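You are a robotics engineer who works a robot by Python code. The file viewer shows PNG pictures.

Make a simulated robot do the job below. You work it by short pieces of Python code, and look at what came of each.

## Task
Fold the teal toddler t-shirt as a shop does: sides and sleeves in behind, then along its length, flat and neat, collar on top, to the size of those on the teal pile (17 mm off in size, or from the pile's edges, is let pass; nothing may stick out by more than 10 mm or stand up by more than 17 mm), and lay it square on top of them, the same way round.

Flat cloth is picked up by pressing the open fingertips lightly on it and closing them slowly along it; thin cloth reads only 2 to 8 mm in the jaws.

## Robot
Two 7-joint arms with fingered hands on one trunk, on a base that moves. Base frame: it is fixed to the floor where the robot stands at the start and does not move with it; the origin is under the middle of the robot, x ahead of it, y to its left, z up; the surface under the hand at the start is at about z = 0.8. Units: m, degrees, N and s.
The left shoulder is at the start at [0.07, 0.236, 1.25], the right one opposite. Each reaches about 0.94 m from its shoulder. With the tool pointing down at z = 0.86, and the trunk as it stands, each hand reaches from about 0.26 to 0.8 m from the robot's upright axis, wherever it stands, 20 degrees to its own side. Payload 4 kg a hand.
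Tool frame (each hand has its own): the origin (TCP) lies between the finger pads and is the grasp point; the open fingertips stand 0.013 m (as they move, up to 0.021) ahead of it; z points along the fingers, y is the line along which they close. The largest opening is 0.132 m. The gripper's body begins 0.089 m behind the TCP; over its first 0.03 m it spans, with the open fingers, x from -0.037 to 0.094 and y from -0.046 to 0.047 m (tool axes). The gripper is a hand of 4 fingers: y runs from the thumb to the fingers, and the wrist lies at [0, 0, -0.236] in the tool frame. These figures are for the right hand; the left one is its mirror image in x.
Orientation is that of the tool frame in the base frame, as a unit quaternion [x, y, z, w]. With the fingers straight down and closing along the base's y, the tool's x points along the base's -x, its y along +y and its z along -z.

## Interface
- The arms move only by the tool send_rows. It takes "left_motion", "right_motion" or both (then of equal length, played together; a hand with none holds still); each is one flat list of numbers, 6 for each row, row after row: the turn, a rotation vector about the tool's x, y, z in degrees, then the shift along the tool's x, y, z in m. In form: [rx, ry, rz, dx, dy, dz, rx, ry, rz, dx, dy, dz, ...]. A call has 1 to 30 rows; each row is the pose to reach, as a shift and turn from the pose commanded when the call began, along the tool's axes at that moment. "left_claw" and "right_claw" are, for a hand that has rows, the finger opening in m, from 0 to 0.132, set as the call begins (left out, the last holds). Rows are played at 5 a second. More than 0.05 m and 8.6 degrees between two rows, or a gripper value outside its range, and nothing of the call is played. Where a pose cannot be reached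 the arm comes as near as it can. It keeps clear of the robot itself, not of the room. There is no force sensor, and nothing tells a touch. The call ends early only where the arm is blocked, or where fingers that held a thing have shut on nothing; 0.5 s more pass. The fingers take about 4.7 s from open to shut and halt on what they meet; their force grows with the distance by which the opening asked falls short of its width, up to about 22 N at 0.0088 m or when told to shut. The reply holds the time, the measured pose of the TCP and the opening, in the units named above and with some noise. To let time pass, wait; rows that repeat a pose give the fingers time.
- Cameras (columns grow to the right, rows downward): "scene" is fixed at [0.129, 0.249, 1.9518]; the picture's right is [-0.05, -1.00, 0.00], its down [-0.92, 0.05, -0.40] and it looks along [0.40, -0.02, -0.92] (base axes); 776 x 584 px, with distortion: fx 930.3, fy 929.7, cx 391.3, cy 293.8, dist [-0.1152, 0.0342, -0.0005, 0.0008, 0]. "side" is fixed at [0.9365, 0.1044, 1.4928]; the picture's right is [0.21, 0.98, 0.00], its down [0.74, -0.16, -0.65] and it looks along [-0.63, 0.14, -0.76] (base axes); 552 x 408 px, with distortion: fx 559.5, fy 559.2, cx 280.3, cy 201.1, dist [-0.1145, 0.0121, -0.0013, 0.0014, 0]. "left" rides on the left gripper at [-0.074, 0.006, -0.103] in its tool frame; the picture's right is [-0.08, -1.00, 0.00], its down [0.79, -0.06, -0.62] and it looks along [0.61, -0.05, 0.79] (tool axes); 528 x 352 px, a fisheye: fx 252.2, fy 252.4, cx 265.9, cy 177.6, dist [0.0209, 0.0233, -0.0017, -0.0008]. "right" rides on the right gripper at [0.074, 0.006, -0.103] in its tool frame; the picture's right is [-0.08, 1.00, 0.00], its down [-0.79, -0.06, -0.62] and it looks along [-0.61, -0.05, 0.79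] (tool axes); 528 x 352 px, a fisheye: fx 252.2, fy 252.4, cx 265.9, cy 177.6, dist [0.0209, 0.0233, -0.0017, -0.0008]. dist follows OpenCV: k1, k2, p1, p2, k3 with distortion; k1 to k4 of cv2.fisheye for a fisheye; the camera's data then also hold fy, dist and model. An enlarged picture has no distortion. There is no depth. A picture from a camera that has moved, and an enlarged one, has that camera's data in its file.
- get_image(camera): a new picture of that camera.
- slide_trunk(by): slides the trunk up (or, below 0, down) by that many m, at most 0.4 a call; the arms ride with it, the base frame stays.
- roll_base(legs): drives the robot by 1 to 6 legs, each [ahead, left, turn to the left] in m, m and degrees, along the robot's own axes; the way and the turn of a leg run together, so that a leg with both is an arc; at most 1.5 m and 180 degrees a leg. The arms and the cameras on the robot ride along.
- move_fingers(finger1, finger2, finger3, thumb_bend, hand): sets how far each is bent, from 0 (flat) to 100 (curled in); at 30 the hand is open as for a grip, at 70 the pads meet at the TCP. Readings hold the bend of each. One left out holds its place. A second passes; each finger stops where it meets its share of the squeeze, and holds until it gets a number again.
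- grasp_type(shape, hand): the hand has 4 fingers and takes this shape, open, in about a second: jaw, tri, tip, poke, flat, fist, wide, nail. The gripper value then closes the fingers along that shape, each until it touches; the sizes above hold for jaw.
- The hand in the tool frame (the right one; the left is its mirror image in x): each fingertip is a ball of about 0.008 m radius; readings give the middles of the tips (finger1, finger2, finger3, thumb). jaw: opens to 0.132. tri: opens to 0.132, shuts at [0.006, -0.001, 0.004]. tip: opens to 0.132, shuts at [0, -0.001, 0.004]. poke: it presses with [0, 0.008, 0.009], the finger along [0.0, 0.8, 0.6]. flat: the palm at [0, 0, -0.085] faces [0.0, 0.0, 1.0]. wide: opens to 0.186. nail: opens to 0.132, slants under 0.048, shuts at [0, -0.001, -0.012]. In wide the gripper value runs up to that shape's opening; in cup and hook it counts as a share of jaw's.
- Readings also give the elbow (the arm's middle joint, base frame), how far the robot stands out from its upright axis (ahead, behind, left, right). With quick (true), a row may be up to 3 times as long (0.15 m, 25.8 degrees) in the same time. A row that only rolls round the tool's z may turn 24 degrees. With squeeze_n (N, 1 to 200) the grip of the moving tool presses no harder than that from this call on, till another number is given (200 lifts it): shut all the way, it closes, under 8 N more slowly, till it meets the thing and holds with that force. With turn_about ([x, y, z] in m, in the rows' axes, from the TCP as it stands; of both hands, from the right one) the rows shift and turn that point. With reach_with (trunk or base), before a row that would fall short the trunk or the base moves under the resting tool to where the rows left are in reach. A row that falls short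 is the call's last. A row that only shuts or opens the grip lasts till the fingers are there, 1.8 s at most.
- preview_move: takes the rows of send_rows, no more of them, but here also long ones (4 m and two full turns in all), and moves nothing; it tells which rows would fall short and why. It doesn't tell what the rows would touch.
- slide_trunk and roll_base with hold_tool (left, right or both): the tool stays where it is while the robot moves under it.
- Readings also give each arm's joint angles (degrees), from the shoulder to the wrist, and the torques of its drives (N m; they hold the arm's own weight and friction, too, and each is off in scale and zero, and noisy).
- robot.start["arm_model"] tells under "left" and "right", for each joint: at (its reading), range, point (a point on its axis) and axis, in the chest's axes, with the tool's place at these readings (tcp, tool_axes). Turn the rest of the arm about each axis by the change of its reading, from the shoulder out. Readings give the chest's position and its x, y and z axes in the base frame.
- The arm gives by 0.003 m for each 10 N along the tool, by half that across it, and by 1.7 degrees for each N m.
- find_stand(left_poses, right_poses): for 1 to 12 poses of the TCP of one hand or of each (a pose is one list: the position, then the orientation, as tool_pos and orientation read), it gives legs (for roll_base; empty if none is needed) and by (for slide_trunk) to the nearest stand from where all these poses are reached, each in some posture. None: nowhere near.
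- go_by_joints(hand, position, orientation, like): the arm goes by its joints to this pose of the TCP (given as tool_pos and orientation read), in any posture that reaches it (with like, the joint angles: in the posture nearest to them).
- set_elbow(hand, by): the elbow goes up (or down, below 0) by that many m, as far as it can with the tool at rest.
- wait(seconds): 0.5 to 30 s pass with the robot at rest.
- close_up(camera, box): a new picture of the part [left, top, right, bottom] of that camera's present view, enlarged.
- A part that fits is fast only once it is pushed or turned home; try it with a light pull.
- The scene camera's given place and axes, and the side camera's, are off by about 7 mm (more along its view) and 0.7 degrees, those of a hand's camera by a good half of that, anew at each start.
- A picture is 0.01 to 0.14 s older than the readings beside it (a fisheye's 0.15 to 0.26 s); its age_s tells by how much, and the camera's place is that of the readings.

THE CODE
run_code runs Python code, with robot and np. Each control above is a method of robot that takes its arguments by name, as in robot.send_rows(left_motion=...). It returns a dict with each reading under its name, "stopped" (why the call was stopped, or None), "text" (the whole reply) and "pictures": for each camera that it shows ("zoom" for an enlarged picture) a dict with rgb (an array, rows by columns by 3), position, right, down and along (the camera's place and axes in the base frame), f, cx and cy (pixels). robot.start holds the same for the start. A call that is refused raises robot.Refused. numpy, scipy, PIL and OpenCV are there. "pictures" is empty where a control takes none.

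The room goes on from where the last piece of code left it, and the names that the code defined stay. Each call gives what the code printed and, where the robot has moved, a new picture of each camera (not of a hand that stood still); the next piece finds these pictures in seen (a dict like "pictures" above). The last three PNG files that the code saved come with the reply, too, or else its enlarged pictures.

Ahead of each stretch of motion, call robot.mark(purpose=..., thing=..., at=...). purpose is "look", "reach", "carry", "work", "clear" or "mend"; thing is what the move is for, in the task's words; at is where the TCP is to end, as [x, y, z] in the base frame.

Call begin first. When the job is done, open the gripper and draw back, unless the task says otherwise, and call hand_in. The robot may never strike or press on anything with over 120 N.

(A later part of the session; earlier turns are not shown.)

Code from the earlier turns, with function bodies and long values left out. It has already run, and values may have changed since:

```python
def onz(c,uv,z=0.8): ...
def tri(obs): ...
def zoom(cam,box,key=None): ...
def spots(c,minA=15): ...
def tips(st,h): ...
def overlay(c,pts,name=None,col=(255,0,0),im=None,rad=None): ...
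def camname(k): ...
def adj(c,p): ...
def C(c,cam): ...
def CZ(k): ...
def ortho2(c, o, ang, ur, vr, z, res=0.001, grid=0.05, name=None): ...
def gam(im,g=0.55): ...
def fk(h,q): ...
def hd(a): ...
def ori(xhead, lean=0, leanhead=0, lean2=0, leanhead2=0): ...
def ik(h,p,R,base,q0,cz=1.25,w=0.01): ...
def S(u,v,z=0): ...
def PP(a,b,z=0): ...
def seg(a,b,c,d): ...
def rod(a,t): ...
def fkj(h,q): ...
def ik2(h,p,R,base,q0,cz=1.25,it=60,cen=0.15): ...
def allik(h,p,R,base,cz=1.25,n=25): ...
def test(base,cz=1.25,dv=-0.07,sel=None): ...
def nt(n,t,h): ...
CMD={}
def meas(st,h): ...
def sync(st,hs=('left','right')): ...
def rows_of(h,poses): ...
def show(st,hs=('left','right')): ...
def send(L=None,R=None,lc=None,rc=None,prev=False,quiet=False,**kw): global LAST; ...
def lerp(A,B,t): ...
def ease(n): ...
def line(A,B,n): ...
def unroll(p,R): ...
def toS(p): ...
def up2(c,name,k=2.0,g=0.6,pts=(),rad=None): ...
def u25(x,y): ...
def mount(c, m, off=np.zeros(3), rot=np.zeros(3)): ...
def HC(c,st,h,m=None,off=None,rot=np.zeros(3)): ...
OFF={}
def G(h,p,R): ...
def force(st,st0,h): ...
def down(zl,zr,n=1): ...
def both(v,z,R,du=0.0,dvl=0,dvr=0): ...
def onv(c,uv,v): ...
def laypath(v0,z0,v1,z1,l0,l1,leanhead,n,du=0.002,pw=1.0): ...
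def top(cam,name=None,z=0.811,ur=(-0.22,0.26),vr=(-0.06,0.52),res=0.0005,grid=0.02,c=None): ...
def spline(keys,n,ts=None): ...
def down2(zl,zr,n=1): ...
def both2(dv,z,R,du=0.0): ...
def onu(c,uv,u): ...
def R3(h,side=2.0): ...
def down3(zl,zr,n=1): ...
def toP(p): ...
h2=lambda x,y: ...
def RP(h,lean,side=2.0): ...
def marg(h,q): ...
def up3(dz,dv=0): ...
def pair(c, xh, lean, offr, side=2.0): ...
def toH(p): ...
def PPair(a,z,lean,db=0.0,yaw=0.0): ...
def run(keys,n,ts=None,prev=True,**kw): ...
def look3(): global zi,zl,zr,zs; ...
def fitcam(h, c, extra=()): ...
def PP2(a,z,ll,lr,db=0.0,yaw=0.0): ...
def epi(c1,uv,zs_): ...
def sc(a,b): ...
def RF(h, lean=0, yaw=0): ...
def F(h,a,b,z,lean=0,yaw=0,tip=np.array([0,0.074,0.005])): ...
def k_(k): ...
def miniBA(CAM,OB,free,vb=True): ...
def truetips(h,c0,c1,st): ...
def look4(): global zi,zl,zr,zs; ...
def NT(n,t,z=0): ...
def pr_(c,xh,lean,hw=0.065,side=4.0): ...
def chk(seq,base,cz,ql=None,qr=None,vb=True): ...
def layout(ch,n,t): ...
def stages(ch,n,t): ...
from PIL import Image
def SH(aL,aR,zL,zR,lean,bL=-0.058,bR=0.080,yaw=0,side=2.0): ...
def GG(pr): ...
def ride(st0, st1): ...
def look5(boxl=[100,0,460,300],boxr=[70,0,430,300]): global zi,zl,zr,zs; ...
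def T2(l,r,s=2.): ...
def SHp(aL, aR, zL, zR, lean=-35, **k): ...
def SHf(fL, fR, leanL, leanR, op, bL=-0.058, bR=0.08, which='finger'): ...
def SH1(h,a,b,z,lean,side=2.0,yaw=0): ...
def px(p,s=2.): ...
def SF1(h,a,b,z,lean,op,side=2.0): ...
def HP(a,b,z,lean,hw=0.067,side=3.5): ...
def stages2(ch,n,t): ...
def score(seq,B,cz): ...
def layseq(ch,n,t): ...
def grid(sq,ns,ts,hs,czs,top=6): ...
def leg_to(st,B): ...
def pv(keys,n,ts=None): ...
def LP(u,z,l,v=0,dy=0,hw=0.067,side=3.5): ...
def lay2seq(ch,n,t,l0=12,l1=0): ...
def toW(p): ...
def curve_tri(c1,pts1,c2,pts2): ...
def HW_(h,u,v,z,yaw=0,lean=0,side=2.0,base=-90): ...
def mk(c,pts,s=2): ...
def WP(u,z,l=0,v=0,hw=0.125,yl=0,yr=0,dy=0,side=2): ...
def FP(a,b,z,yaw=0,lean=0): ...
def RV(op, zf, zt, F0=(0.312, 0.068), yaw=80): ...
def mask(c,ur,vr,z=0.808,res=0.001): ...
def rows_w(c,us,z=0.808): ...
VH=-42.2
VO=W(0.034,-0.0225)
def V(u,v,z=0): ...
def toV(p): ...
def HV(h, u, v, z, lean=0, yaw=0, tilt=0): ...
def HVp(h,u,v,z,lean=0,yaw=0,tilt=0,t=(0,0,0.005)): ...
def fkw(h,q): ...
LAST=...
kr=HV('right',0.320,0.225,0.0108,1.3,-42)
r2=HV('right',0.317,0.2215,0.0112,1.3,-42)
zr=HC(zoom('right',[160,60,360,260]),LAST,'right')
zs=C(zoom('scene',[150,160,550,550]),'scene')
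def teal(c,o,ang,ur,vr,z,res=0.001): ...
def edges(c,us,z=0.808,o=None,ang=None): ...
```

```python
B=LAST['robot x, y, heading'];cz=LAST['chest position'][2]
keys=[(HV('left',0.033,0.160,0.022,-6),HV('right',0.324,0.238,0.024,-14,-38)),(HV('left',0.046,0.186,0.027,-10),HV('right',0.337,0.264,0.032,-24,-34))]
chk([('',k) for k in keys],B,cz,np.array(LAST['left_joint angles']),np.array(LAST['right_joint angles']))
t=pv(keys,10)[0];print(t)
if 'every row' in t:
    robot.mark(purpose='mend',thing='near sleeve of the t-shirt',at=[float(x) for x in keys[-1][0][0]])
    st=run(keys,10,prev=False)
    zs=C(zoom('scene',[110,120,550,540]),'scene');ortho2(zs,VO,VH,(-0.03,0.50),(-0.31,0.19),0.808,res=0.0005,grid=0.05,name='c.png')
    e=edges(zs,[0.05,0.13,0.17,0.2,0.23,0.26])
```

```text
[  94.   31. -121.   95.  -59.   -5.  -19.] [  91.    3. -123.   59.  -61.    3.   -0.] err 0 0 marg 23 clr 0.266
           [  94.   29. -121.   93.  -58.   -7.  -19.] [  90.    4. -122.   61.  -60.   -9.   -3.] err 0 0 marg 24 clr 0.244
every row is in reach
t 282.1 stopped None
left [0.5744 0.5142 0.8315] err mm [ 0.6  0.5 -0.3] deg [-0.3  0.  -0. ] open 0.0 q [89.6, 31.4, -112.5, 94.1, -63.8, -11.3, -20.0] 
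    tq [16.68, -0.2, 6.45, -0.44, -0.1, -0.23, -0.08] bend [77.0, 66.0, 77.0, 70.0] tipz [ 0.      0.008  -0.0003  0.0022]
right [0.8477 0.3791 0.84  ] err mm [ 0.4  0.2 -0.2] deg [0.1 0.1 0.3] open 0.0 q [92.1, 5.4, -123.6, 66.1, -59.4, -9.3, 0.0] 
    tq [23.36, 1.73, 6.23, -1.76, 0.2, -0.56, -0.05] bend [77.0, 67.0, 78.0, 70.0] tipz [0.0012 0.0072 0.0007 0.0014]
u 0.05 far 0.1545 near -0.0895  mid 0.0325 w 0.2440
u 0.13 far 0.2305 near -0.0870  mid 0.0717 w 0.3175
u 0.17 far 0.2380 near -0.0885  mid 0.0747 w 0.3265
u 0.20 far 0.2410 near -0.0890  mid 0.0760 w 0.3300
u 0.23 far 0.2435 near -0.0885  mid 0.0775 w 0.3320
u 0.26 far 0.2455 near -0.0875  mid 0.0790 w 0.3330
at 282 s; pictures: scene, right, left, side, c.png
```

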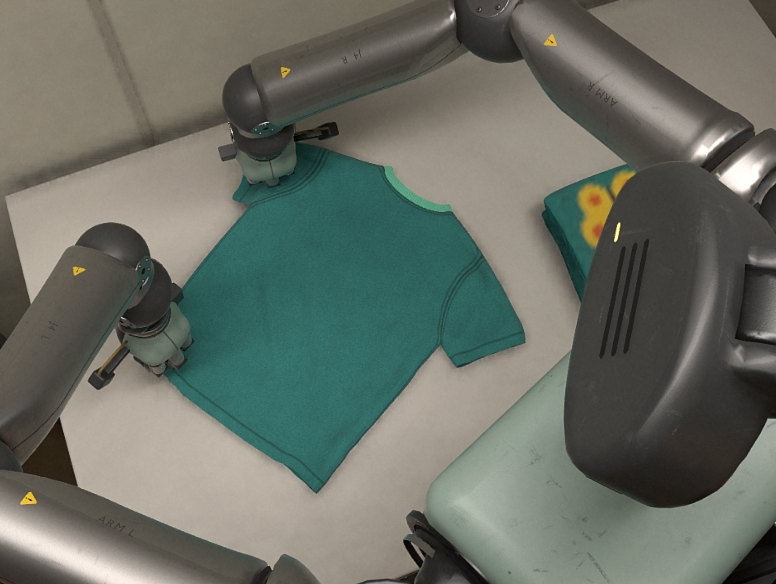

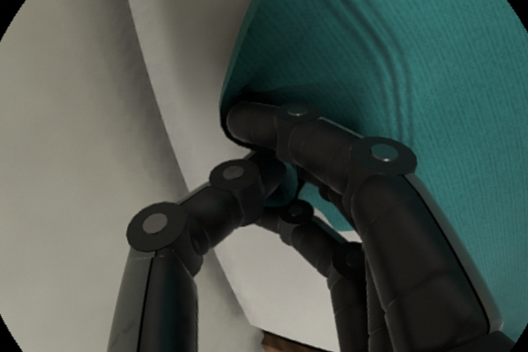

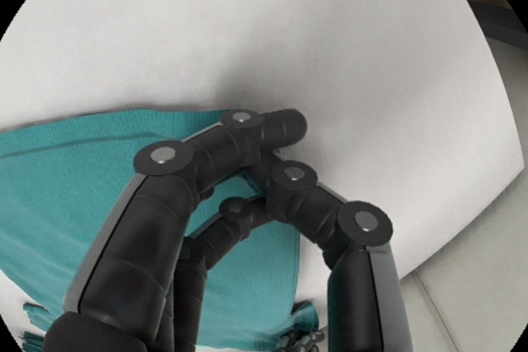

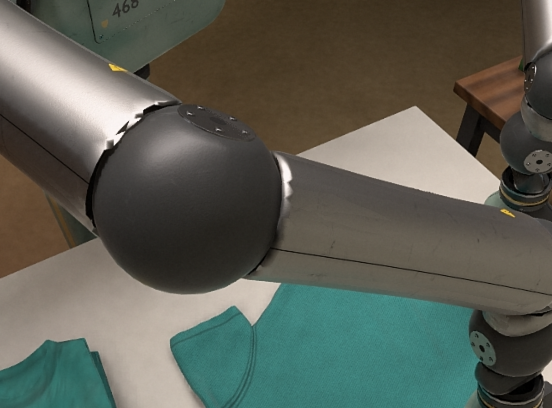

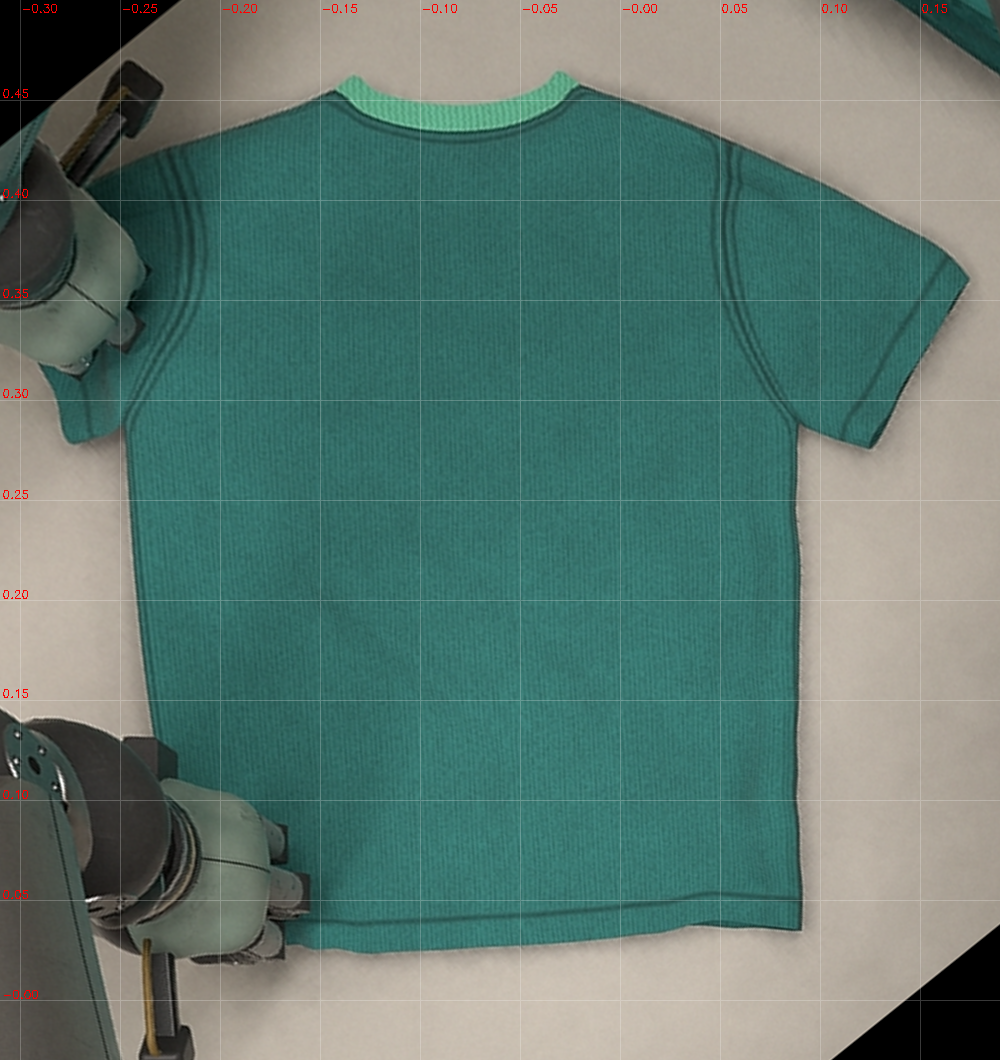

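```python
VO=V(0.027,0.0705);VH=-40.7
print([np.round(toV(CMD[h][0]+OFF[h]),4) for h in('left','right')])
keys=[(HV('left',0.022,0.110,0.047,-10),HV('right',0.318,0.165,0.082,-18,-26)),
      (HV('left',0.022,0.085,0.060,-12),HV('right',0.322,0.095,0.118,-14,-5)),
      (HV('left',0.022,0.052,0.047,-22),HV('right',0.324,0.015,0.085,-20,14)),
      (HV('left',0.022,0.039,0.029,-30),HV('right',0.325,-0.024,0.033,-28,24))]
chk([('',k) for k in keys],B,cz,np.array(LAST['left_joint angles']),np.array(LAST['right_joint angles']))
t=pv(keys,22)[0];print(t)
if 'every row' in t:
    robot.mark(purpose='work',thing='far side and sleeve of the t-shirt',at=[float(x) for x in keys[-1][0][0]])
    st=run(keys,22,prev=False)
    zs=C(zoom('scene',[130,130,550,520]),'scene');ortho2(zs,VO,VH,(-0.05,0.48),(-0.2,0.3),0.812,res=0.0005,grid=0.05,name='c.png')
    e=edges(zs,[0.01,0.05,0.09,0.13,0.17,0.2,0.23,0.26,0.3,0.34,0.38,0.40],0.812)
```

```text
[array([0.022, 0.115, 0.027]), array([0.315 , 0.1853, 0.032 ])]
           [  97.   29. -121.   95.  -60.   -6.  -15.] [  98.   11. -122.   72.  -60.   -1.  -10.] err 0 0 marg 24 clr 0.270
           [ 100.   30. -122.  104.  -60.  -10.   -9.] [ 106.   23. -121.   93.  -58.    0.  -24.] err 0 0 marg 24 clr 0.303
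           [  97.   31. -123.  115.  -61.  -29.   -0.] [ 102.   37. -121.  115.  -52.  -16.  -41.] err 0 0 marg 23 clr 0.328
           [  91.   30. -124.  119.  -62.  -44.    6.] [  89.   49. -121.  121.  -36.  -30.  -65.] err 0 0 marg 22 clr 0.353
every row is in reach
t 288.0 stopped None
left [0.525  0.4559 0.8333] err mm [ 0.7 -0.2 -0.5] deg [-0.   0.2  0.1] open 0.0 q [87.8, 31.1, -118.8, 119.8, -67.9, -46.0, 6.8] 
    tq [13.94, 0.08, 5.57, 1.22, -0.14, -0.74, -0.09] bend [77.0, 65.0, 77.0, 70.0] tipz [ 0.      0.008  -0.0003  0.0022]
right [0.7187 0.2144 0.8406] err mm [ 0.3  0.7 -0.6] deg [ 0.1 -0.1 -0. ] open 0.0 q [91.8, 48.6, -124.2, 122.7, -34.6, -30.9, -64.6] 
    tq [15.36, 1.35, 7.71, 3.27, 0.96, -0.09, 0.02] bend [78.0, 66.0, 78.0, 70.0] tipz [0.0006 0.0085 0.0007 0.0009]
u 0.01 far -0.0200 near -0.1615  mid -0.0908 w 0.1415
u 0.05 far -0.0535 near -0.1605  mid -0.1070 w 0.1070
u 0.09 far -0.0450 near -0.1595  mid -0.1023 w 0.1145
u 0.13 far 0.0255 near -0.1605  mid -0.0675 w 0.1860
u 0.17 far 0.0900 near -0.1615  mid -0.0358 w 0.2515
u 0.20 far 0.0870 near -0.1610  mid -0.0370 w 0.2480
u 0.23 far 0.0860 near -0.1610  mid -0.0375 w 0.2470
u 0.26 far 0.0870 near -0.2080  mid -0.0605 w 0.2950
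u 0.30 far 0.0875 near -0.2315  mid -0.0720 w 0.3190
u 0.34 far -0.0685 near -0.2390  mid -0.1538 w 0.1705
u 0.38 far -0.0815 near -0.1700  mid -0.1258 w 0.0885
u 0.40 far 0.0850 near 0.0215  mid 0.0532 w 0.0635
at 288 s; pictures: scene, right, left, side, c.png
```

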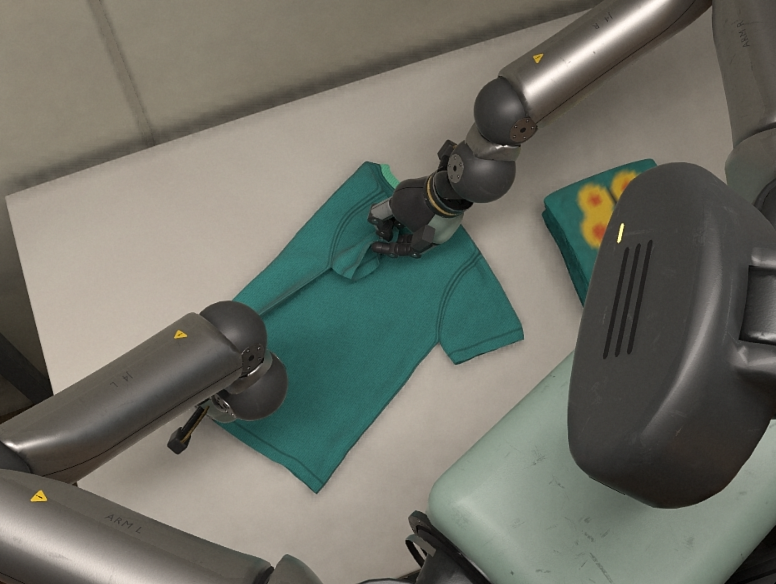

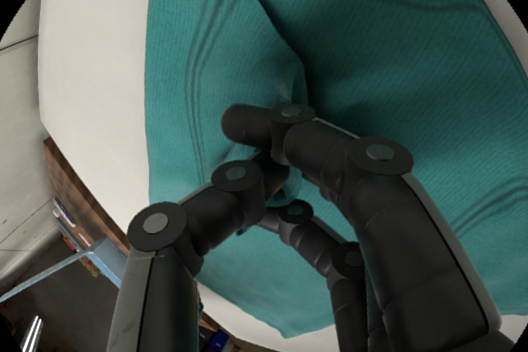

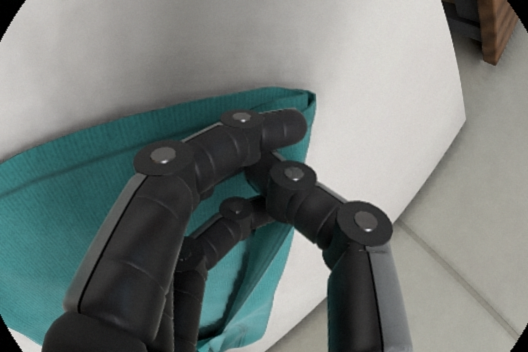

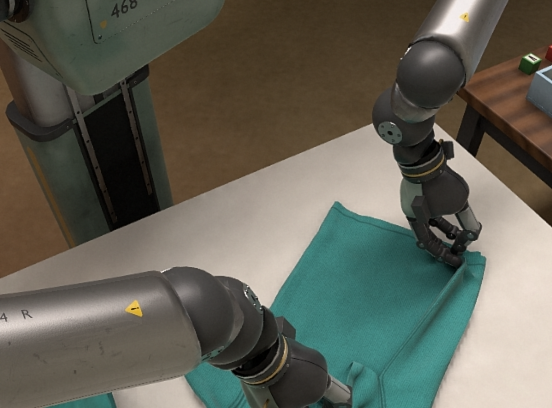

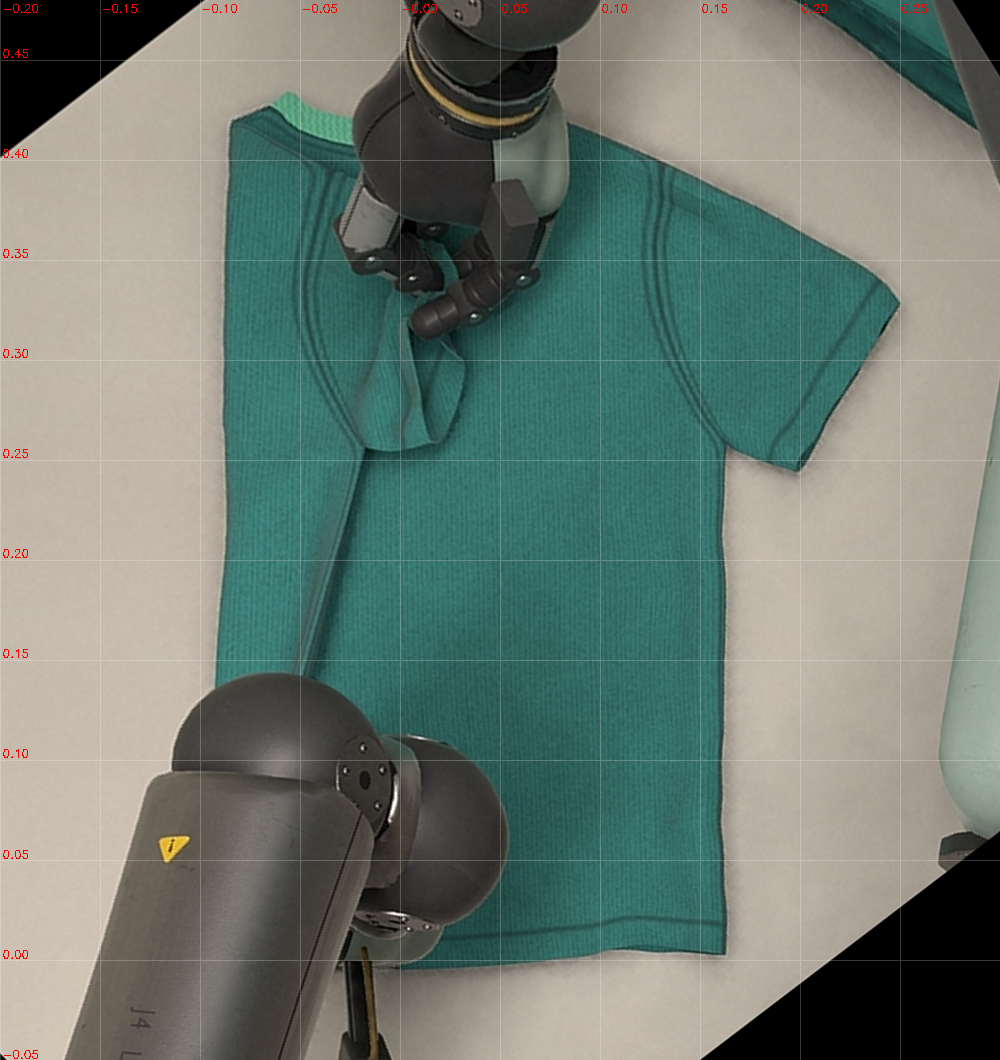

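```python
zi=C(zoom('side',[310,180,510,408]),'side');ortho2(zi,VO,VH,(-0.04,0.3),(-0.14,0.2),0.812,res=0.0004,grid=0.02,name='a.png')
e=edges(zi,[0.0,0.01,0.03,0.05,0.07,0.09,0.13,0.17,0.2,0.23],0.812)
z1=C(zoom('side',[400,215,510,330]),'side');Image.fromarray(gam(z1['rgb'])).resize((1104,816),Image.LANCZOS).save('b.png')
zl=HC(zoom('left',[170,60,370,260]),LAST,'left');zr=HC(zoom('right',[160,40,380,260]),LAST,'right')
Image.fromarray(np.hstack([gam(zl['rgb']),gam(zr['rgb'])])).resize((1584,792),Image.LANCZOS).save('c.png')
```

```text
u 0.00 far -0.0320 near -0.0730  mid -0.0525 w 0.0410
u 0.01 far -0.0240 near -0.1630  mid -0.0935 w 0.1390
u 0.03 far 0.0015 near -0.1625  mid -0.0805 w 0.1640
u 0.05 far 0.0470 near -0.1620  mid -0.0575 w 0.2090
u 0.07 far 0.0555 near -0.1600  mid -0.0523 w 0.2155
u 0.09 far 0.0910 near -0.1605  mid -0.0348 w 0.2515
u 0.13 far 0.0890 near -0.1610  mid -0.0360 w 0.2500
u 0.17 far 0.0865 near -0.1615  mid -0.0375 w 0.2480
u 0.20 far 0.0845 near -0.1605  mid -0.0380 w 0.2450
u 0.23 far 0.0845 near -0.1215  mid -0.0185 w 0.2060
at 288 s; pictures: a.png, b.png, c.png
```

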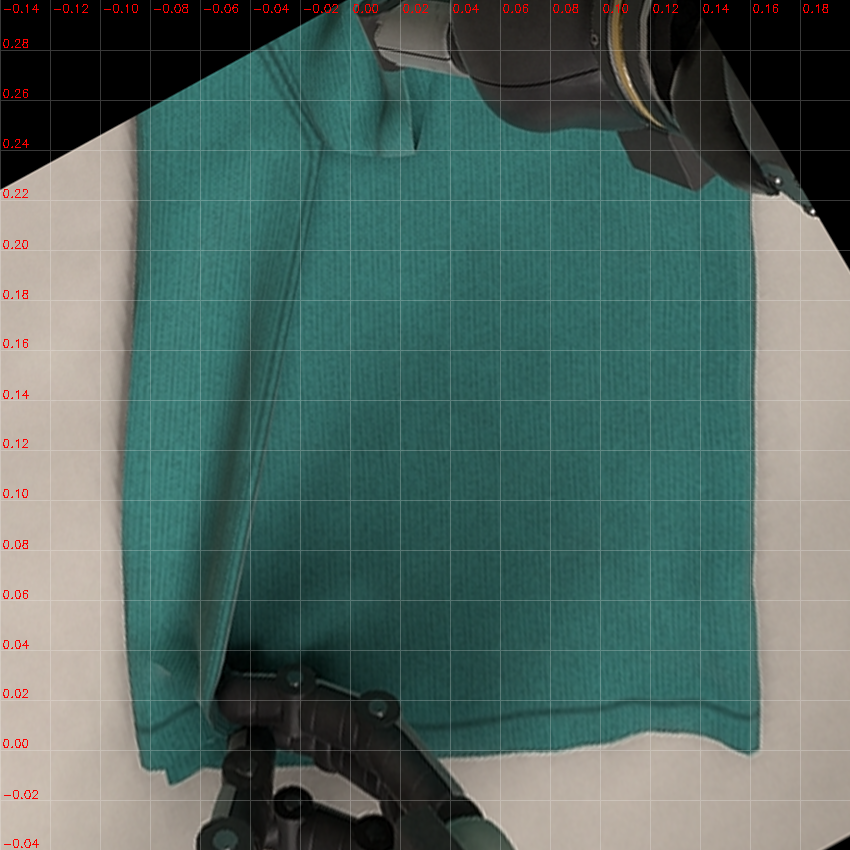

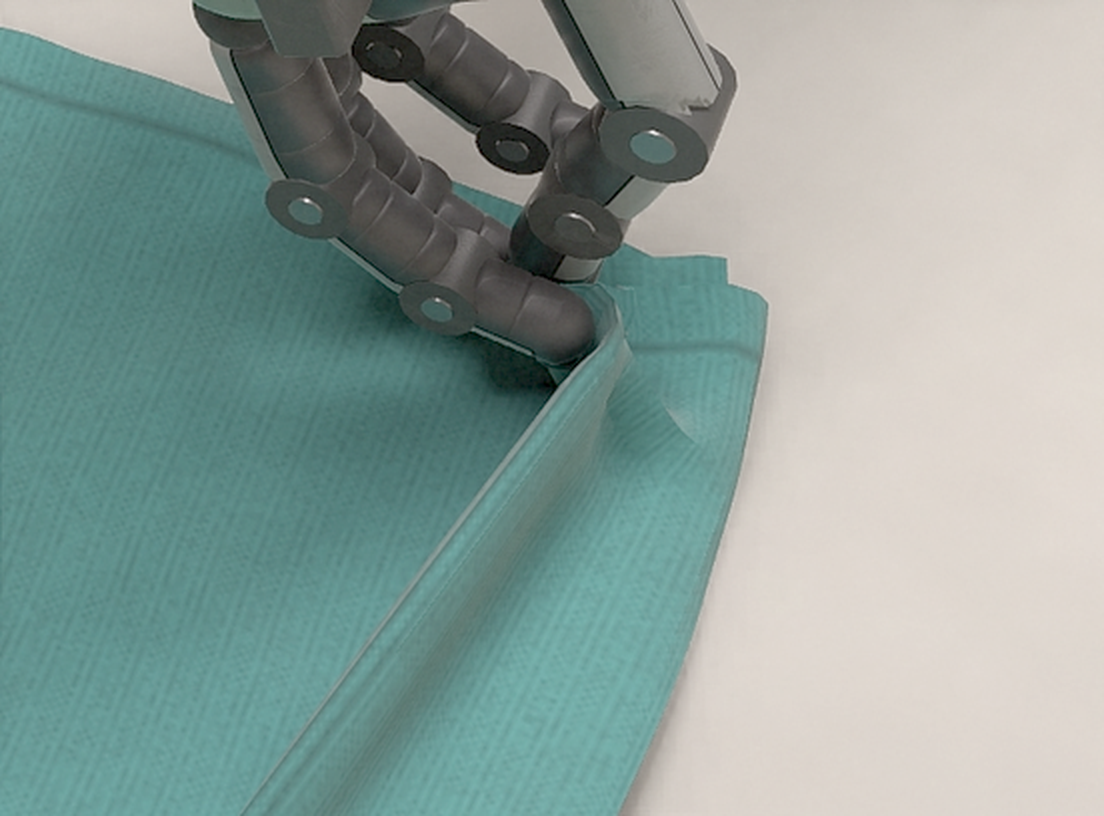

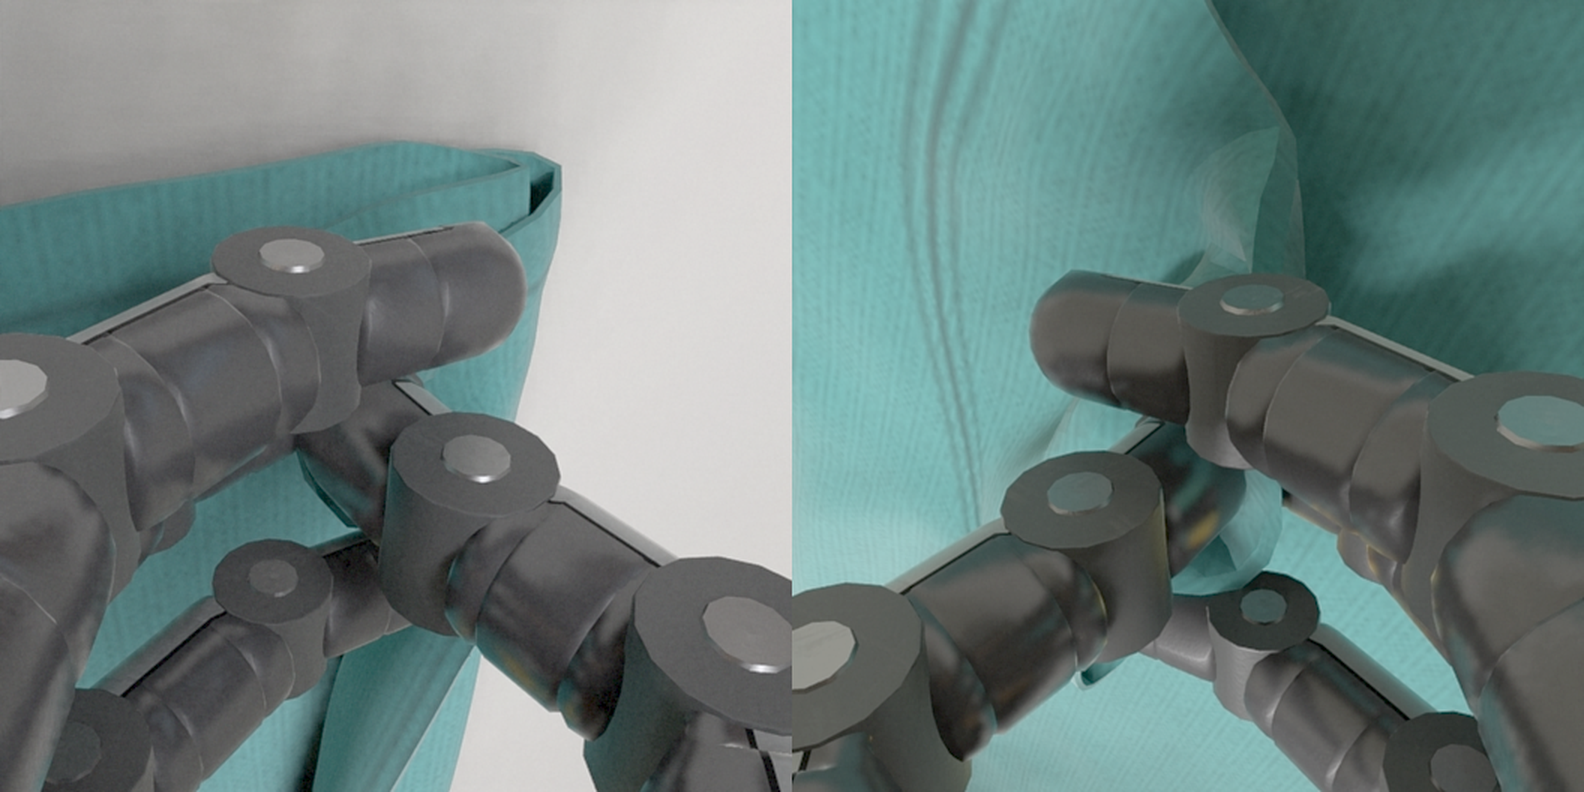

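```python
l1=HV('left',0.022,0.026,0.027,-28);r1=HV('right',0.325,-0.023,0.029,-26,24)
st=run([(l1,r1)],3,prev=False,quiet=True)
def TH(h,u,v,z,lean,yaw,op): return HVp(h,u,v,z,lean,yaw,t=(0,-op/2-0.008,0.003))
tl=toV(tips(st,'left')[3]+OFF['left']);tr=toV(tips(st,'right')[3]+OFF['right']);print(tl,tr)
Lr=[];Rr=[]
for i in range(1,8):
    f=i/7;op=min(0.034,0.028*(0.2*i+0.05))
    Lr.append(TH('left',0.022,0.033-0.004*f,0.027-0.004*f,-28+22*f,0,op));Rr.append(TH('right',0.323,-0.016-0.004*f,0.029-0.003*f,-26+20*f,24,op))
k1=(HV('left',0.022,-0.005,0.06,-3),HV('right',0.325,-0.055,0.065,-3,24));k2=(HV('left',0.02,-0.08,0.085,0),HV('right',0.335,-0.13,0.09,0,25))
Lr+=spline([Lr[-1],k1[0],k2[0]],9);Rr+=spline([Rr[-1],k1[1],k2[1]],9)
o=send(Lr,Rr,prev=True)
if 'every row' in o['text']:
    robot.mark(purpose='clear',thing='far side and sleeve of the t-shirt',at=[float(x) for x in k2[0][0]])
    st=send(Lr,Rr,lc=0.034,rc=0.034)
    zs=C(zoom('scene',[130,130,550,520]),'scene');ortho2(zs,VO,VH,(-0.05,0.48),(-0.2,0.3),0.812,res=0.0005,grid=0.05,name='c.png')
    zi=C(zoom('side',[280,180,510,408]),'side');ortho2(zi,VO,VH,(-0.04,0.36),(-0.14,0.2),0.812,res=0.0004,grid=0.02,name='a.png')
```

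```text
[0.0224 0.0278 0.0253] [ 0.325  -0.021   0.0284]
every row is in reach
left fingertips at the last pose, as now bent (base frame): [[0.435, 0.389, 0.889], [0.437, 0.357, 0.881], [0.469, 0.358, 0.889], [0.447, 0.368, 0.887]]
right fingertips at the last pose, as now bent (base frame): [[0.683, 0.131, 0.898], [0.654, 0.114, 0.89], [0.638, 0.142, 0.898], [0.658, 0.128, 0.897]]
t 293.1 stopped None
left [0.4458 0.3669 0.89  ] err mm [ 0.6 -0.3  0.2] deg [-0.   0.3 -0. ] open 0.035 q [96.8, 35.3, -111.9, 128.9, -72.5, -6.7, 11.0] 
    tq [13.11, -0.18, 5.75, 0.16, 0.06, 0.16, -0.12] bend [60.0, 60.0, 60.0, 59.0] tipz [0.0051 0.005  0.0057 0.0041]
right [0.6571 0.1273 0.8983] err mm [0.3 0.5 0.1] deg [-0.  -0.2  0.1] open 0.0341 q [103.7, 38.7, -118.9, 129.9, -67.8, -4.7, -36.8] 
    tq [15.4, -0.33, 6.95, 1.16, 0.25, 0.18, 0.0] bend [60.0, 59.0, 60.0, 60.0] tipz [0.0059 0.0047 0.0052 0.0034]
at 293 s; pictures: scene, right, left, side, c.png, a.png
```

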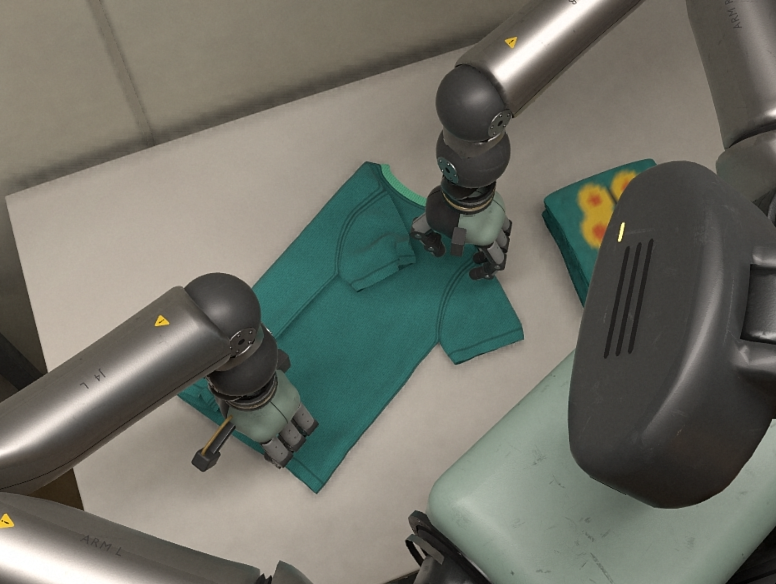

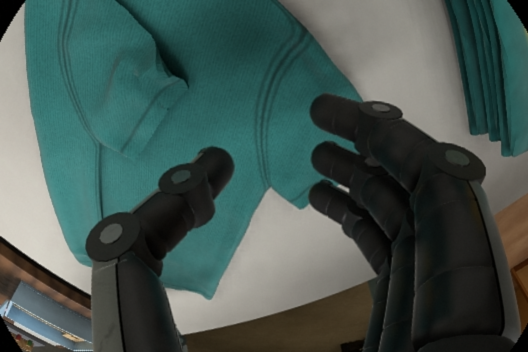

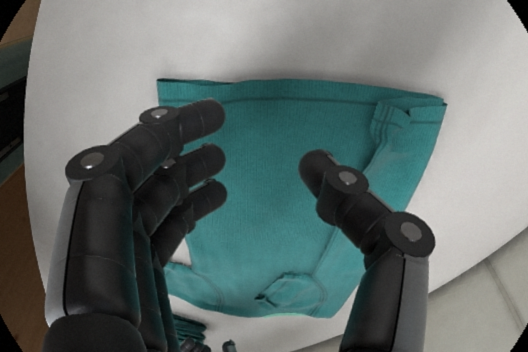

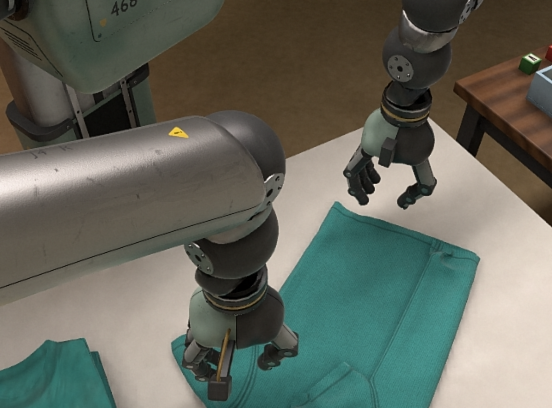

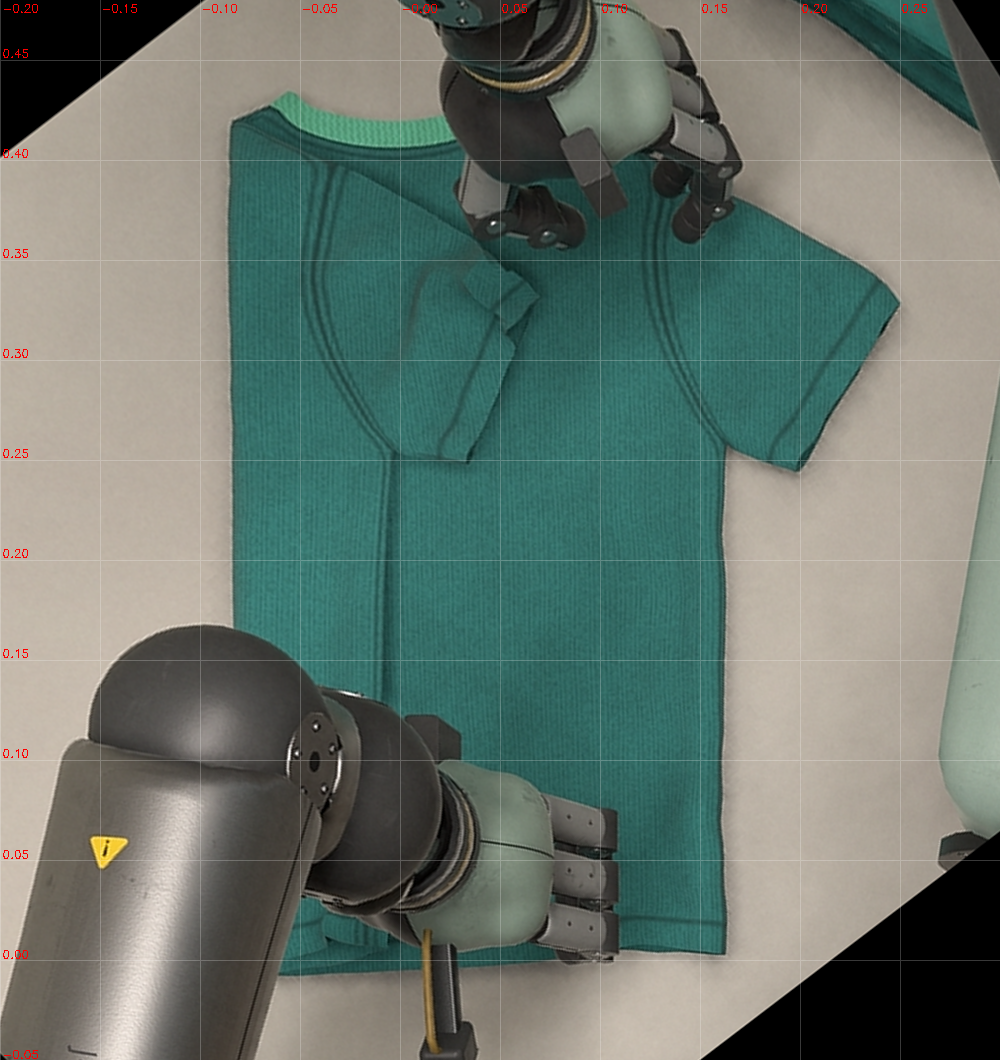

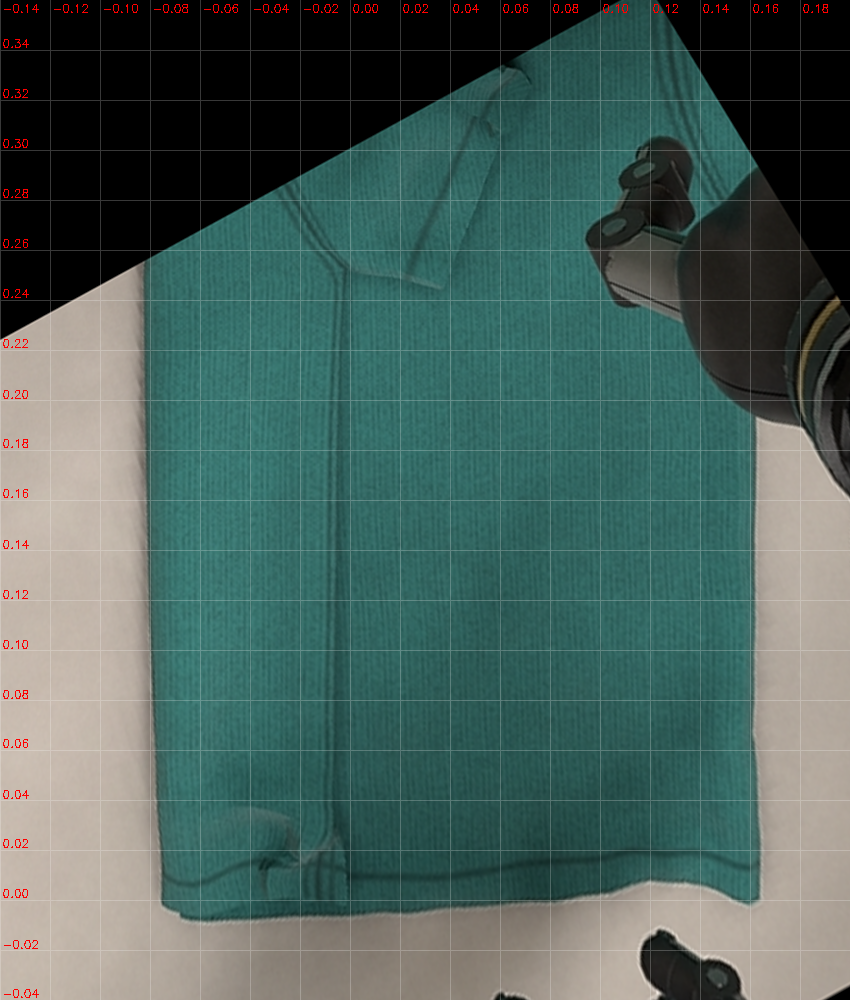

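```python
near=[('',(HV('left',0.024,v1,z1,l1),HV('right',u2,v2,z2,l2,y2))) for v1,z1,l1,u2,v2,z2,l2,y2 in[(-0.156,.012,0,0.336,-0.228,.011,0,40),(-0.125,.05,8,0.33,-0.18,.085,8,28),(-0.085,.062,12,0.33,-0.09,.125,12,5),(-0.03,.028,28,0.33,0.03,.035,26,-22)]]
r=grid(near,[0.12,0.15,0.18,0.21,0.243],[-0.13,-0.065,0,0.05],[33,40,47],[1.27]);print(r[:12])
chk(near,B,cz,np.array(LAST['left_joint angles']),np.array(LAST['right_joint angles']))
```

```text
[(9, 0.3, 0.243, -0.13, 47, 1.27), (8, 0.3, 0.21, 0, 40, 1.27), (8, 0.3, 0.18, 0, 47, 1.27), (7, 0.3, 0.243, 0, 33, 1.27), (7, 0.3, 0.243, -0.065, 40, 1.27), (7, 0.3, 0.21, -0.065, 47, 1.27), (6, 0.3, 0.21, 0.05, 40, 1.27), (6, 0.3, 0.18, 0.05, 47, 1.27), (5, 0.3, 0.243, 0.05, 33, 1.27), (4, 0.3, 0.21, 0.05, 33, 1.27), (4, 0.3, 0.21, 0, 47, 1.27), (4, 0.3, 0.18, 0.05, 40, 1.27)]
           [  91.   27. -125.  131.  -62.  -21.   18.] [  90.   40. -125.  137.  -64.  -24.  -49.] err 0 0 marg 7 clr 0.321
           [  99.   31. -123.  126.  -61.   -2.   10.] [ 108.   31. -126.  131.  -64.    2.  -33.] err 0 0 marg 13 clr 0.300
           [ 101.   31. -123.  118.  -61.    8.    2.] [ 113.   27. -127.  112.  -64.   21.  -24.] err 0 0 marg 20 clr 0.311
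           [  94.   22. -127.   87.  -64.   33.  -18.] [  92.    6. -135.   53.  -68.   51.  -32.] err 0 0 marg 12 clr 0.351
at 293 s; pictures: none, as the robot has not moved
```

```python
kl=HV('left',0.026,-0.157,0.05,0);kr=HV('right',0.335,-0.226,0.055,0,32)
t=pv([(kl,kr)],9)[0];print(t)
if 'every row' in t:
    robot.mark(purpose='reach',thing='near side and sleeve of the t-shirt',at=[float(x) for x in kl[0]])
    st=run([(kl,kr)],9,prev=False)
    zl=HC(zoom('left',[170,40,390,260]),LAST,'left');zr=HC(zoom('right',[150,40,370,260]),LAST,'right')
    A=ortho2(zl,VO,VH,(-0.04,0.10),(0.09,0.23),0.808,res=0.0002,grid=0.02);B_=ortho2(zr,VO,VH,(0.26,0.40),(0.15,0.29),0.808,res=0.0002,grid=0.02)
    Image.fromarray(gam(np.hstack([A,B_]))).save('a.png')
    zs=C(zoom('scene',[130,130,550,520]),'scene');ortho2(zs,VO,VH,(-0.05,0.48),(-0.2,0.3),0.812,res=0.0005,grid=0.05,name='c.png')
```

```text
every row is in reach
t 295.3 stopped None
left [0.4003 0.3038 0.8548] err mm [ 0.8 -1.1  0. ] deg [-0.   0.3 -0. ] open 0.035 q [90.7, 28.8, -115.2, 136.9, -72.1, -17.3, 24.6] 
    tq [11.27, 0.44, 4.65, 1.5, 0.19, 0.06, -0.09] bend [60.0, 60.0, 60.0, 59.0] tipz [0.0051 0.005  0.0057 0.0041]
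right [0.5946 0.0542 0.8633] err mm [0.4 0.2 0.1] deg [-0.2 -0.1 -0. ] open 0.0341 q [98.1, 40.2, -124.4, 143.2, -66.8, -18.9, -34.2] 
    tq [13.47, 0.01, 5.57, 3.04, 0.31, 0.19, -0.04] bend [60.0, 59.0, 60.0, 60.0] tipz [0.0059 0.0047 0.0052 0.0034]
at 295 s; pictures: scene, right, left, side, a.png, c.png
```

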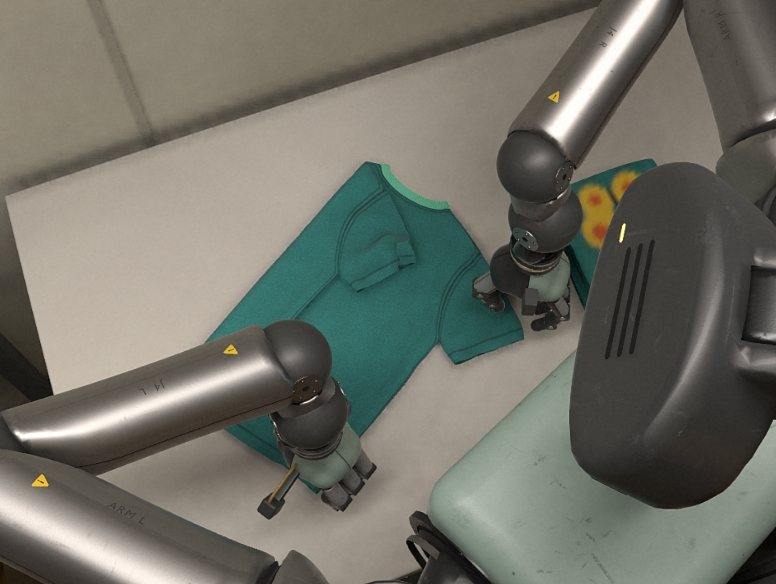

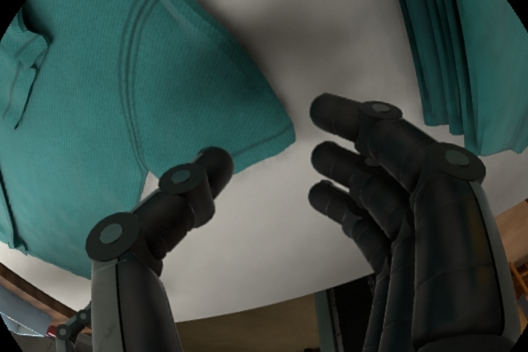

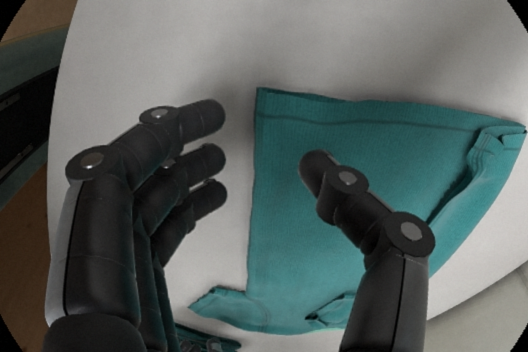

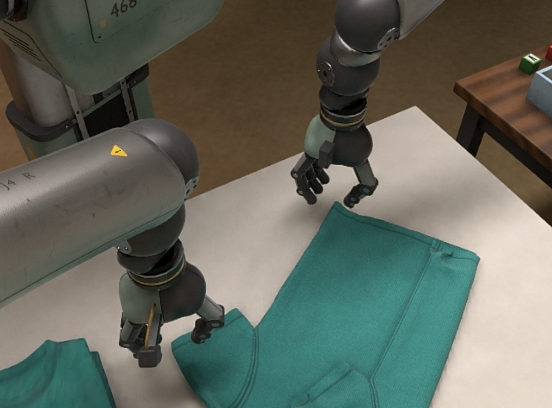

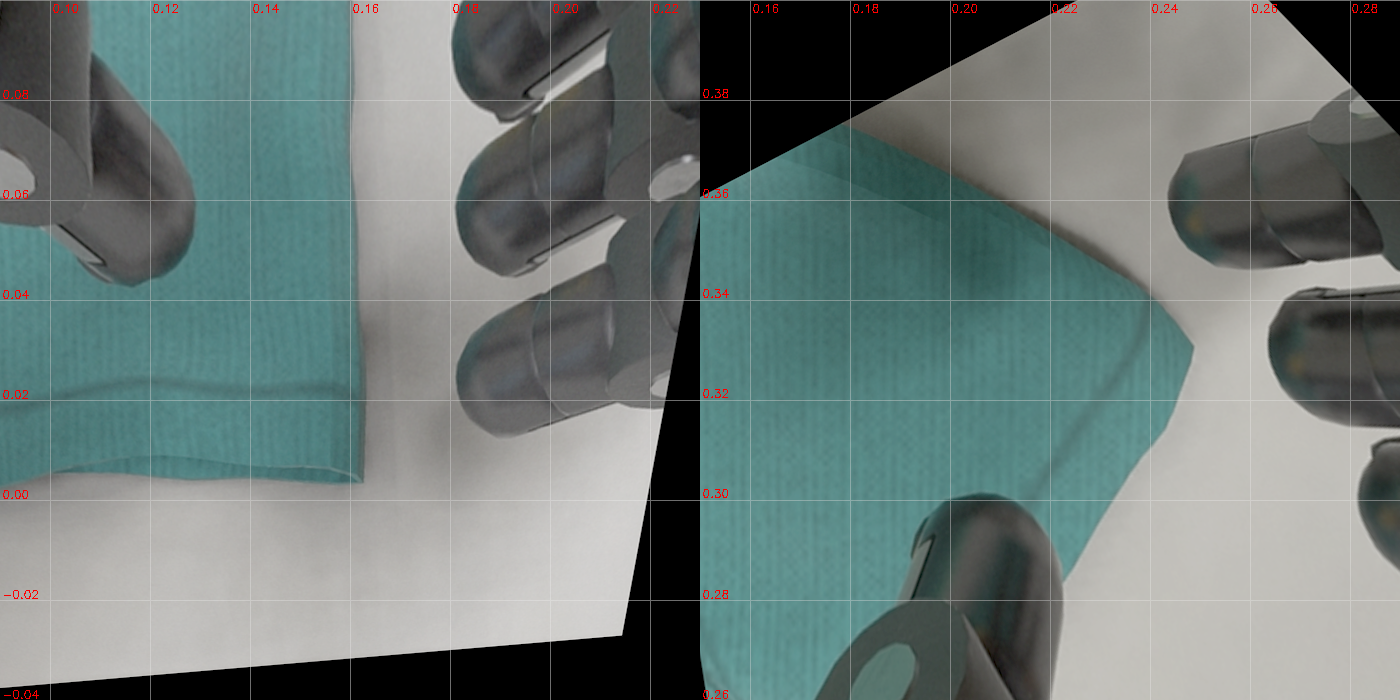

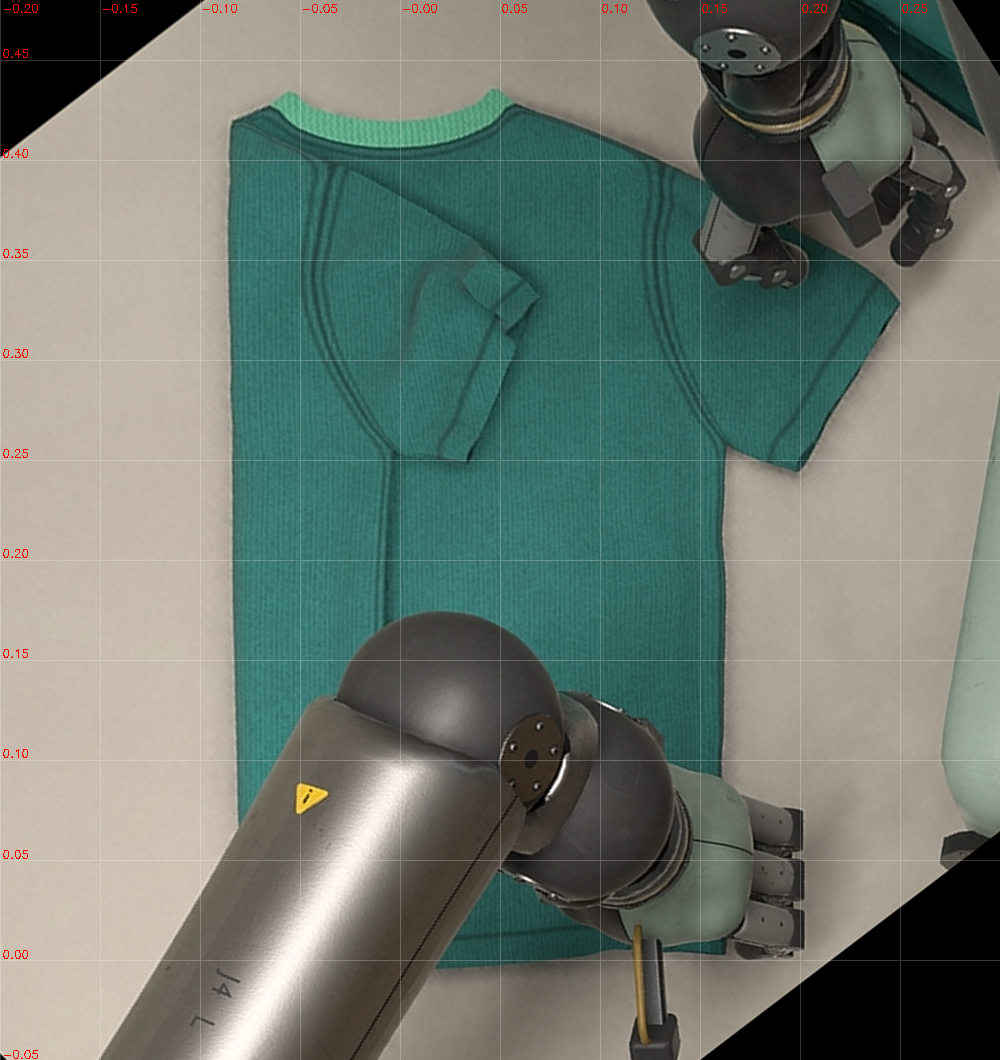

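```python
kl=HV('left',0.024,-0.157,0.0113,-0.5);kr=HV('right',0.324,-0.239,0.0108,-0.5,-8)
mid=(lerp(CMD['left'],kl,0.5),(lerp(CMD['right'],kr,0.5)[0],lerp(CMD['right'],kr,0.8)[1]))
t=pv([mid,(kl,kr)],10)[0];print(t)
if 'every row' in t:
    robot.mark(purpose='reach',thing='near side and sleeve of the t-shirt',at=[float(x) for x in kl[0]])
    st=run([mid,(kl,kr)],10,prev=False)
    if st['right_joint angles'][2]<-80:
        l2=HV('left',0.024,-0.150,0.0117,-0.5);r2=HV('right',0.325,-0.232,0.0112,-0.5,-8)
        ts=(.2,.4,.6,.8,1,1,1,1)
        st=send([lerp(kl,l2,t) for t in ts],[lerp(kr,r2,t) for t in ts],lc=0.0,rc=0.0)
    zl=HC(zoom('left',[170,60,370,260]),LAST,'left');zr=HC(zoom('right',[160,60,360,260]),LAST,'right')
    Image.fromarray(np.hstack([gam(zl['rgb']),gam(zr['rgb'])])).resize((1584,792),Image.LANCZOS).save('a.png')
    zs=C(zoom('scene',[130,130,550,520]),'scene');ortho2(zs,VO,VH,(-0.05,0.48),(-0.2,0.3),0.812,res=0.0005,grid=0.05,name='c.png')
```

```text
every row is in reach
t 297.6 stopped None
left [0.3986 0.3056 0.8167] err mm [ 0.6 -0.6  0.6] deg [ 0.1  0.2 -0. ] open 0.035 q [85.7, 28.6, -118.1, 132.9, -69.8, -23.4, 20.6] 
    tq [10.59, 0.42, 4.23, 2.44, 0.39, 0.12, -0.12] bend [60.0, 60.0, 60.0, 59.0] tipz [0.0051 0.005  0.0057 0.0041]
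right [0.5781 0.0511 0.8185] err mm [ 0.7 -0.2 -0.5] deg [-0.1  0.1  0.2] open 0.0341 q [89.8, 37.4, -126.5, 139.7, -64.5, -27.7, 4.4] 
    tq [13.46, 0.96, 5.15, 4.45, 0.38, 0.03, -0.01] bend [60.0, 59.0, 60.0, 60.0] tipz [0.0059 0.0047 0.0052 0.0034]
t 299.7 stopped None
left [0.4037 0.3114 0.8177] err mm [ 1.1 -0.2  1.2] deg [ 0.   0.1 -0. ] open 0.0 q [86.1, 29.3, -117.8, 132.0, -69.6, -22.6, 19.1] 
    tq [10.54, 0.13, 4.08, 2.5, 0.11, 0.51, -0.03] bend [71.0, 69.0, 72.0, 70.0] tipz [0.0055 0.0066 0.0062 0.0038]
right [0.5831 0.0566 0.8196] err mm [0.4 0.6 0.2] deg [0.  0.1 0.3] open 0.0 q [90.2, 37.6, -126.0, 138.8, -64.4, -26.6, 3.4] 
    tq [12.83, 0.89, 5.15, 4.01, 0.4, 0.01, -0.03] bend [72.0, 69.0, 72.0, 70.0] tipz [0.0059 0.0066 0.0057 0.0046]
at 301 s; pictures: scene, right, left, side, a.png, c.png
```

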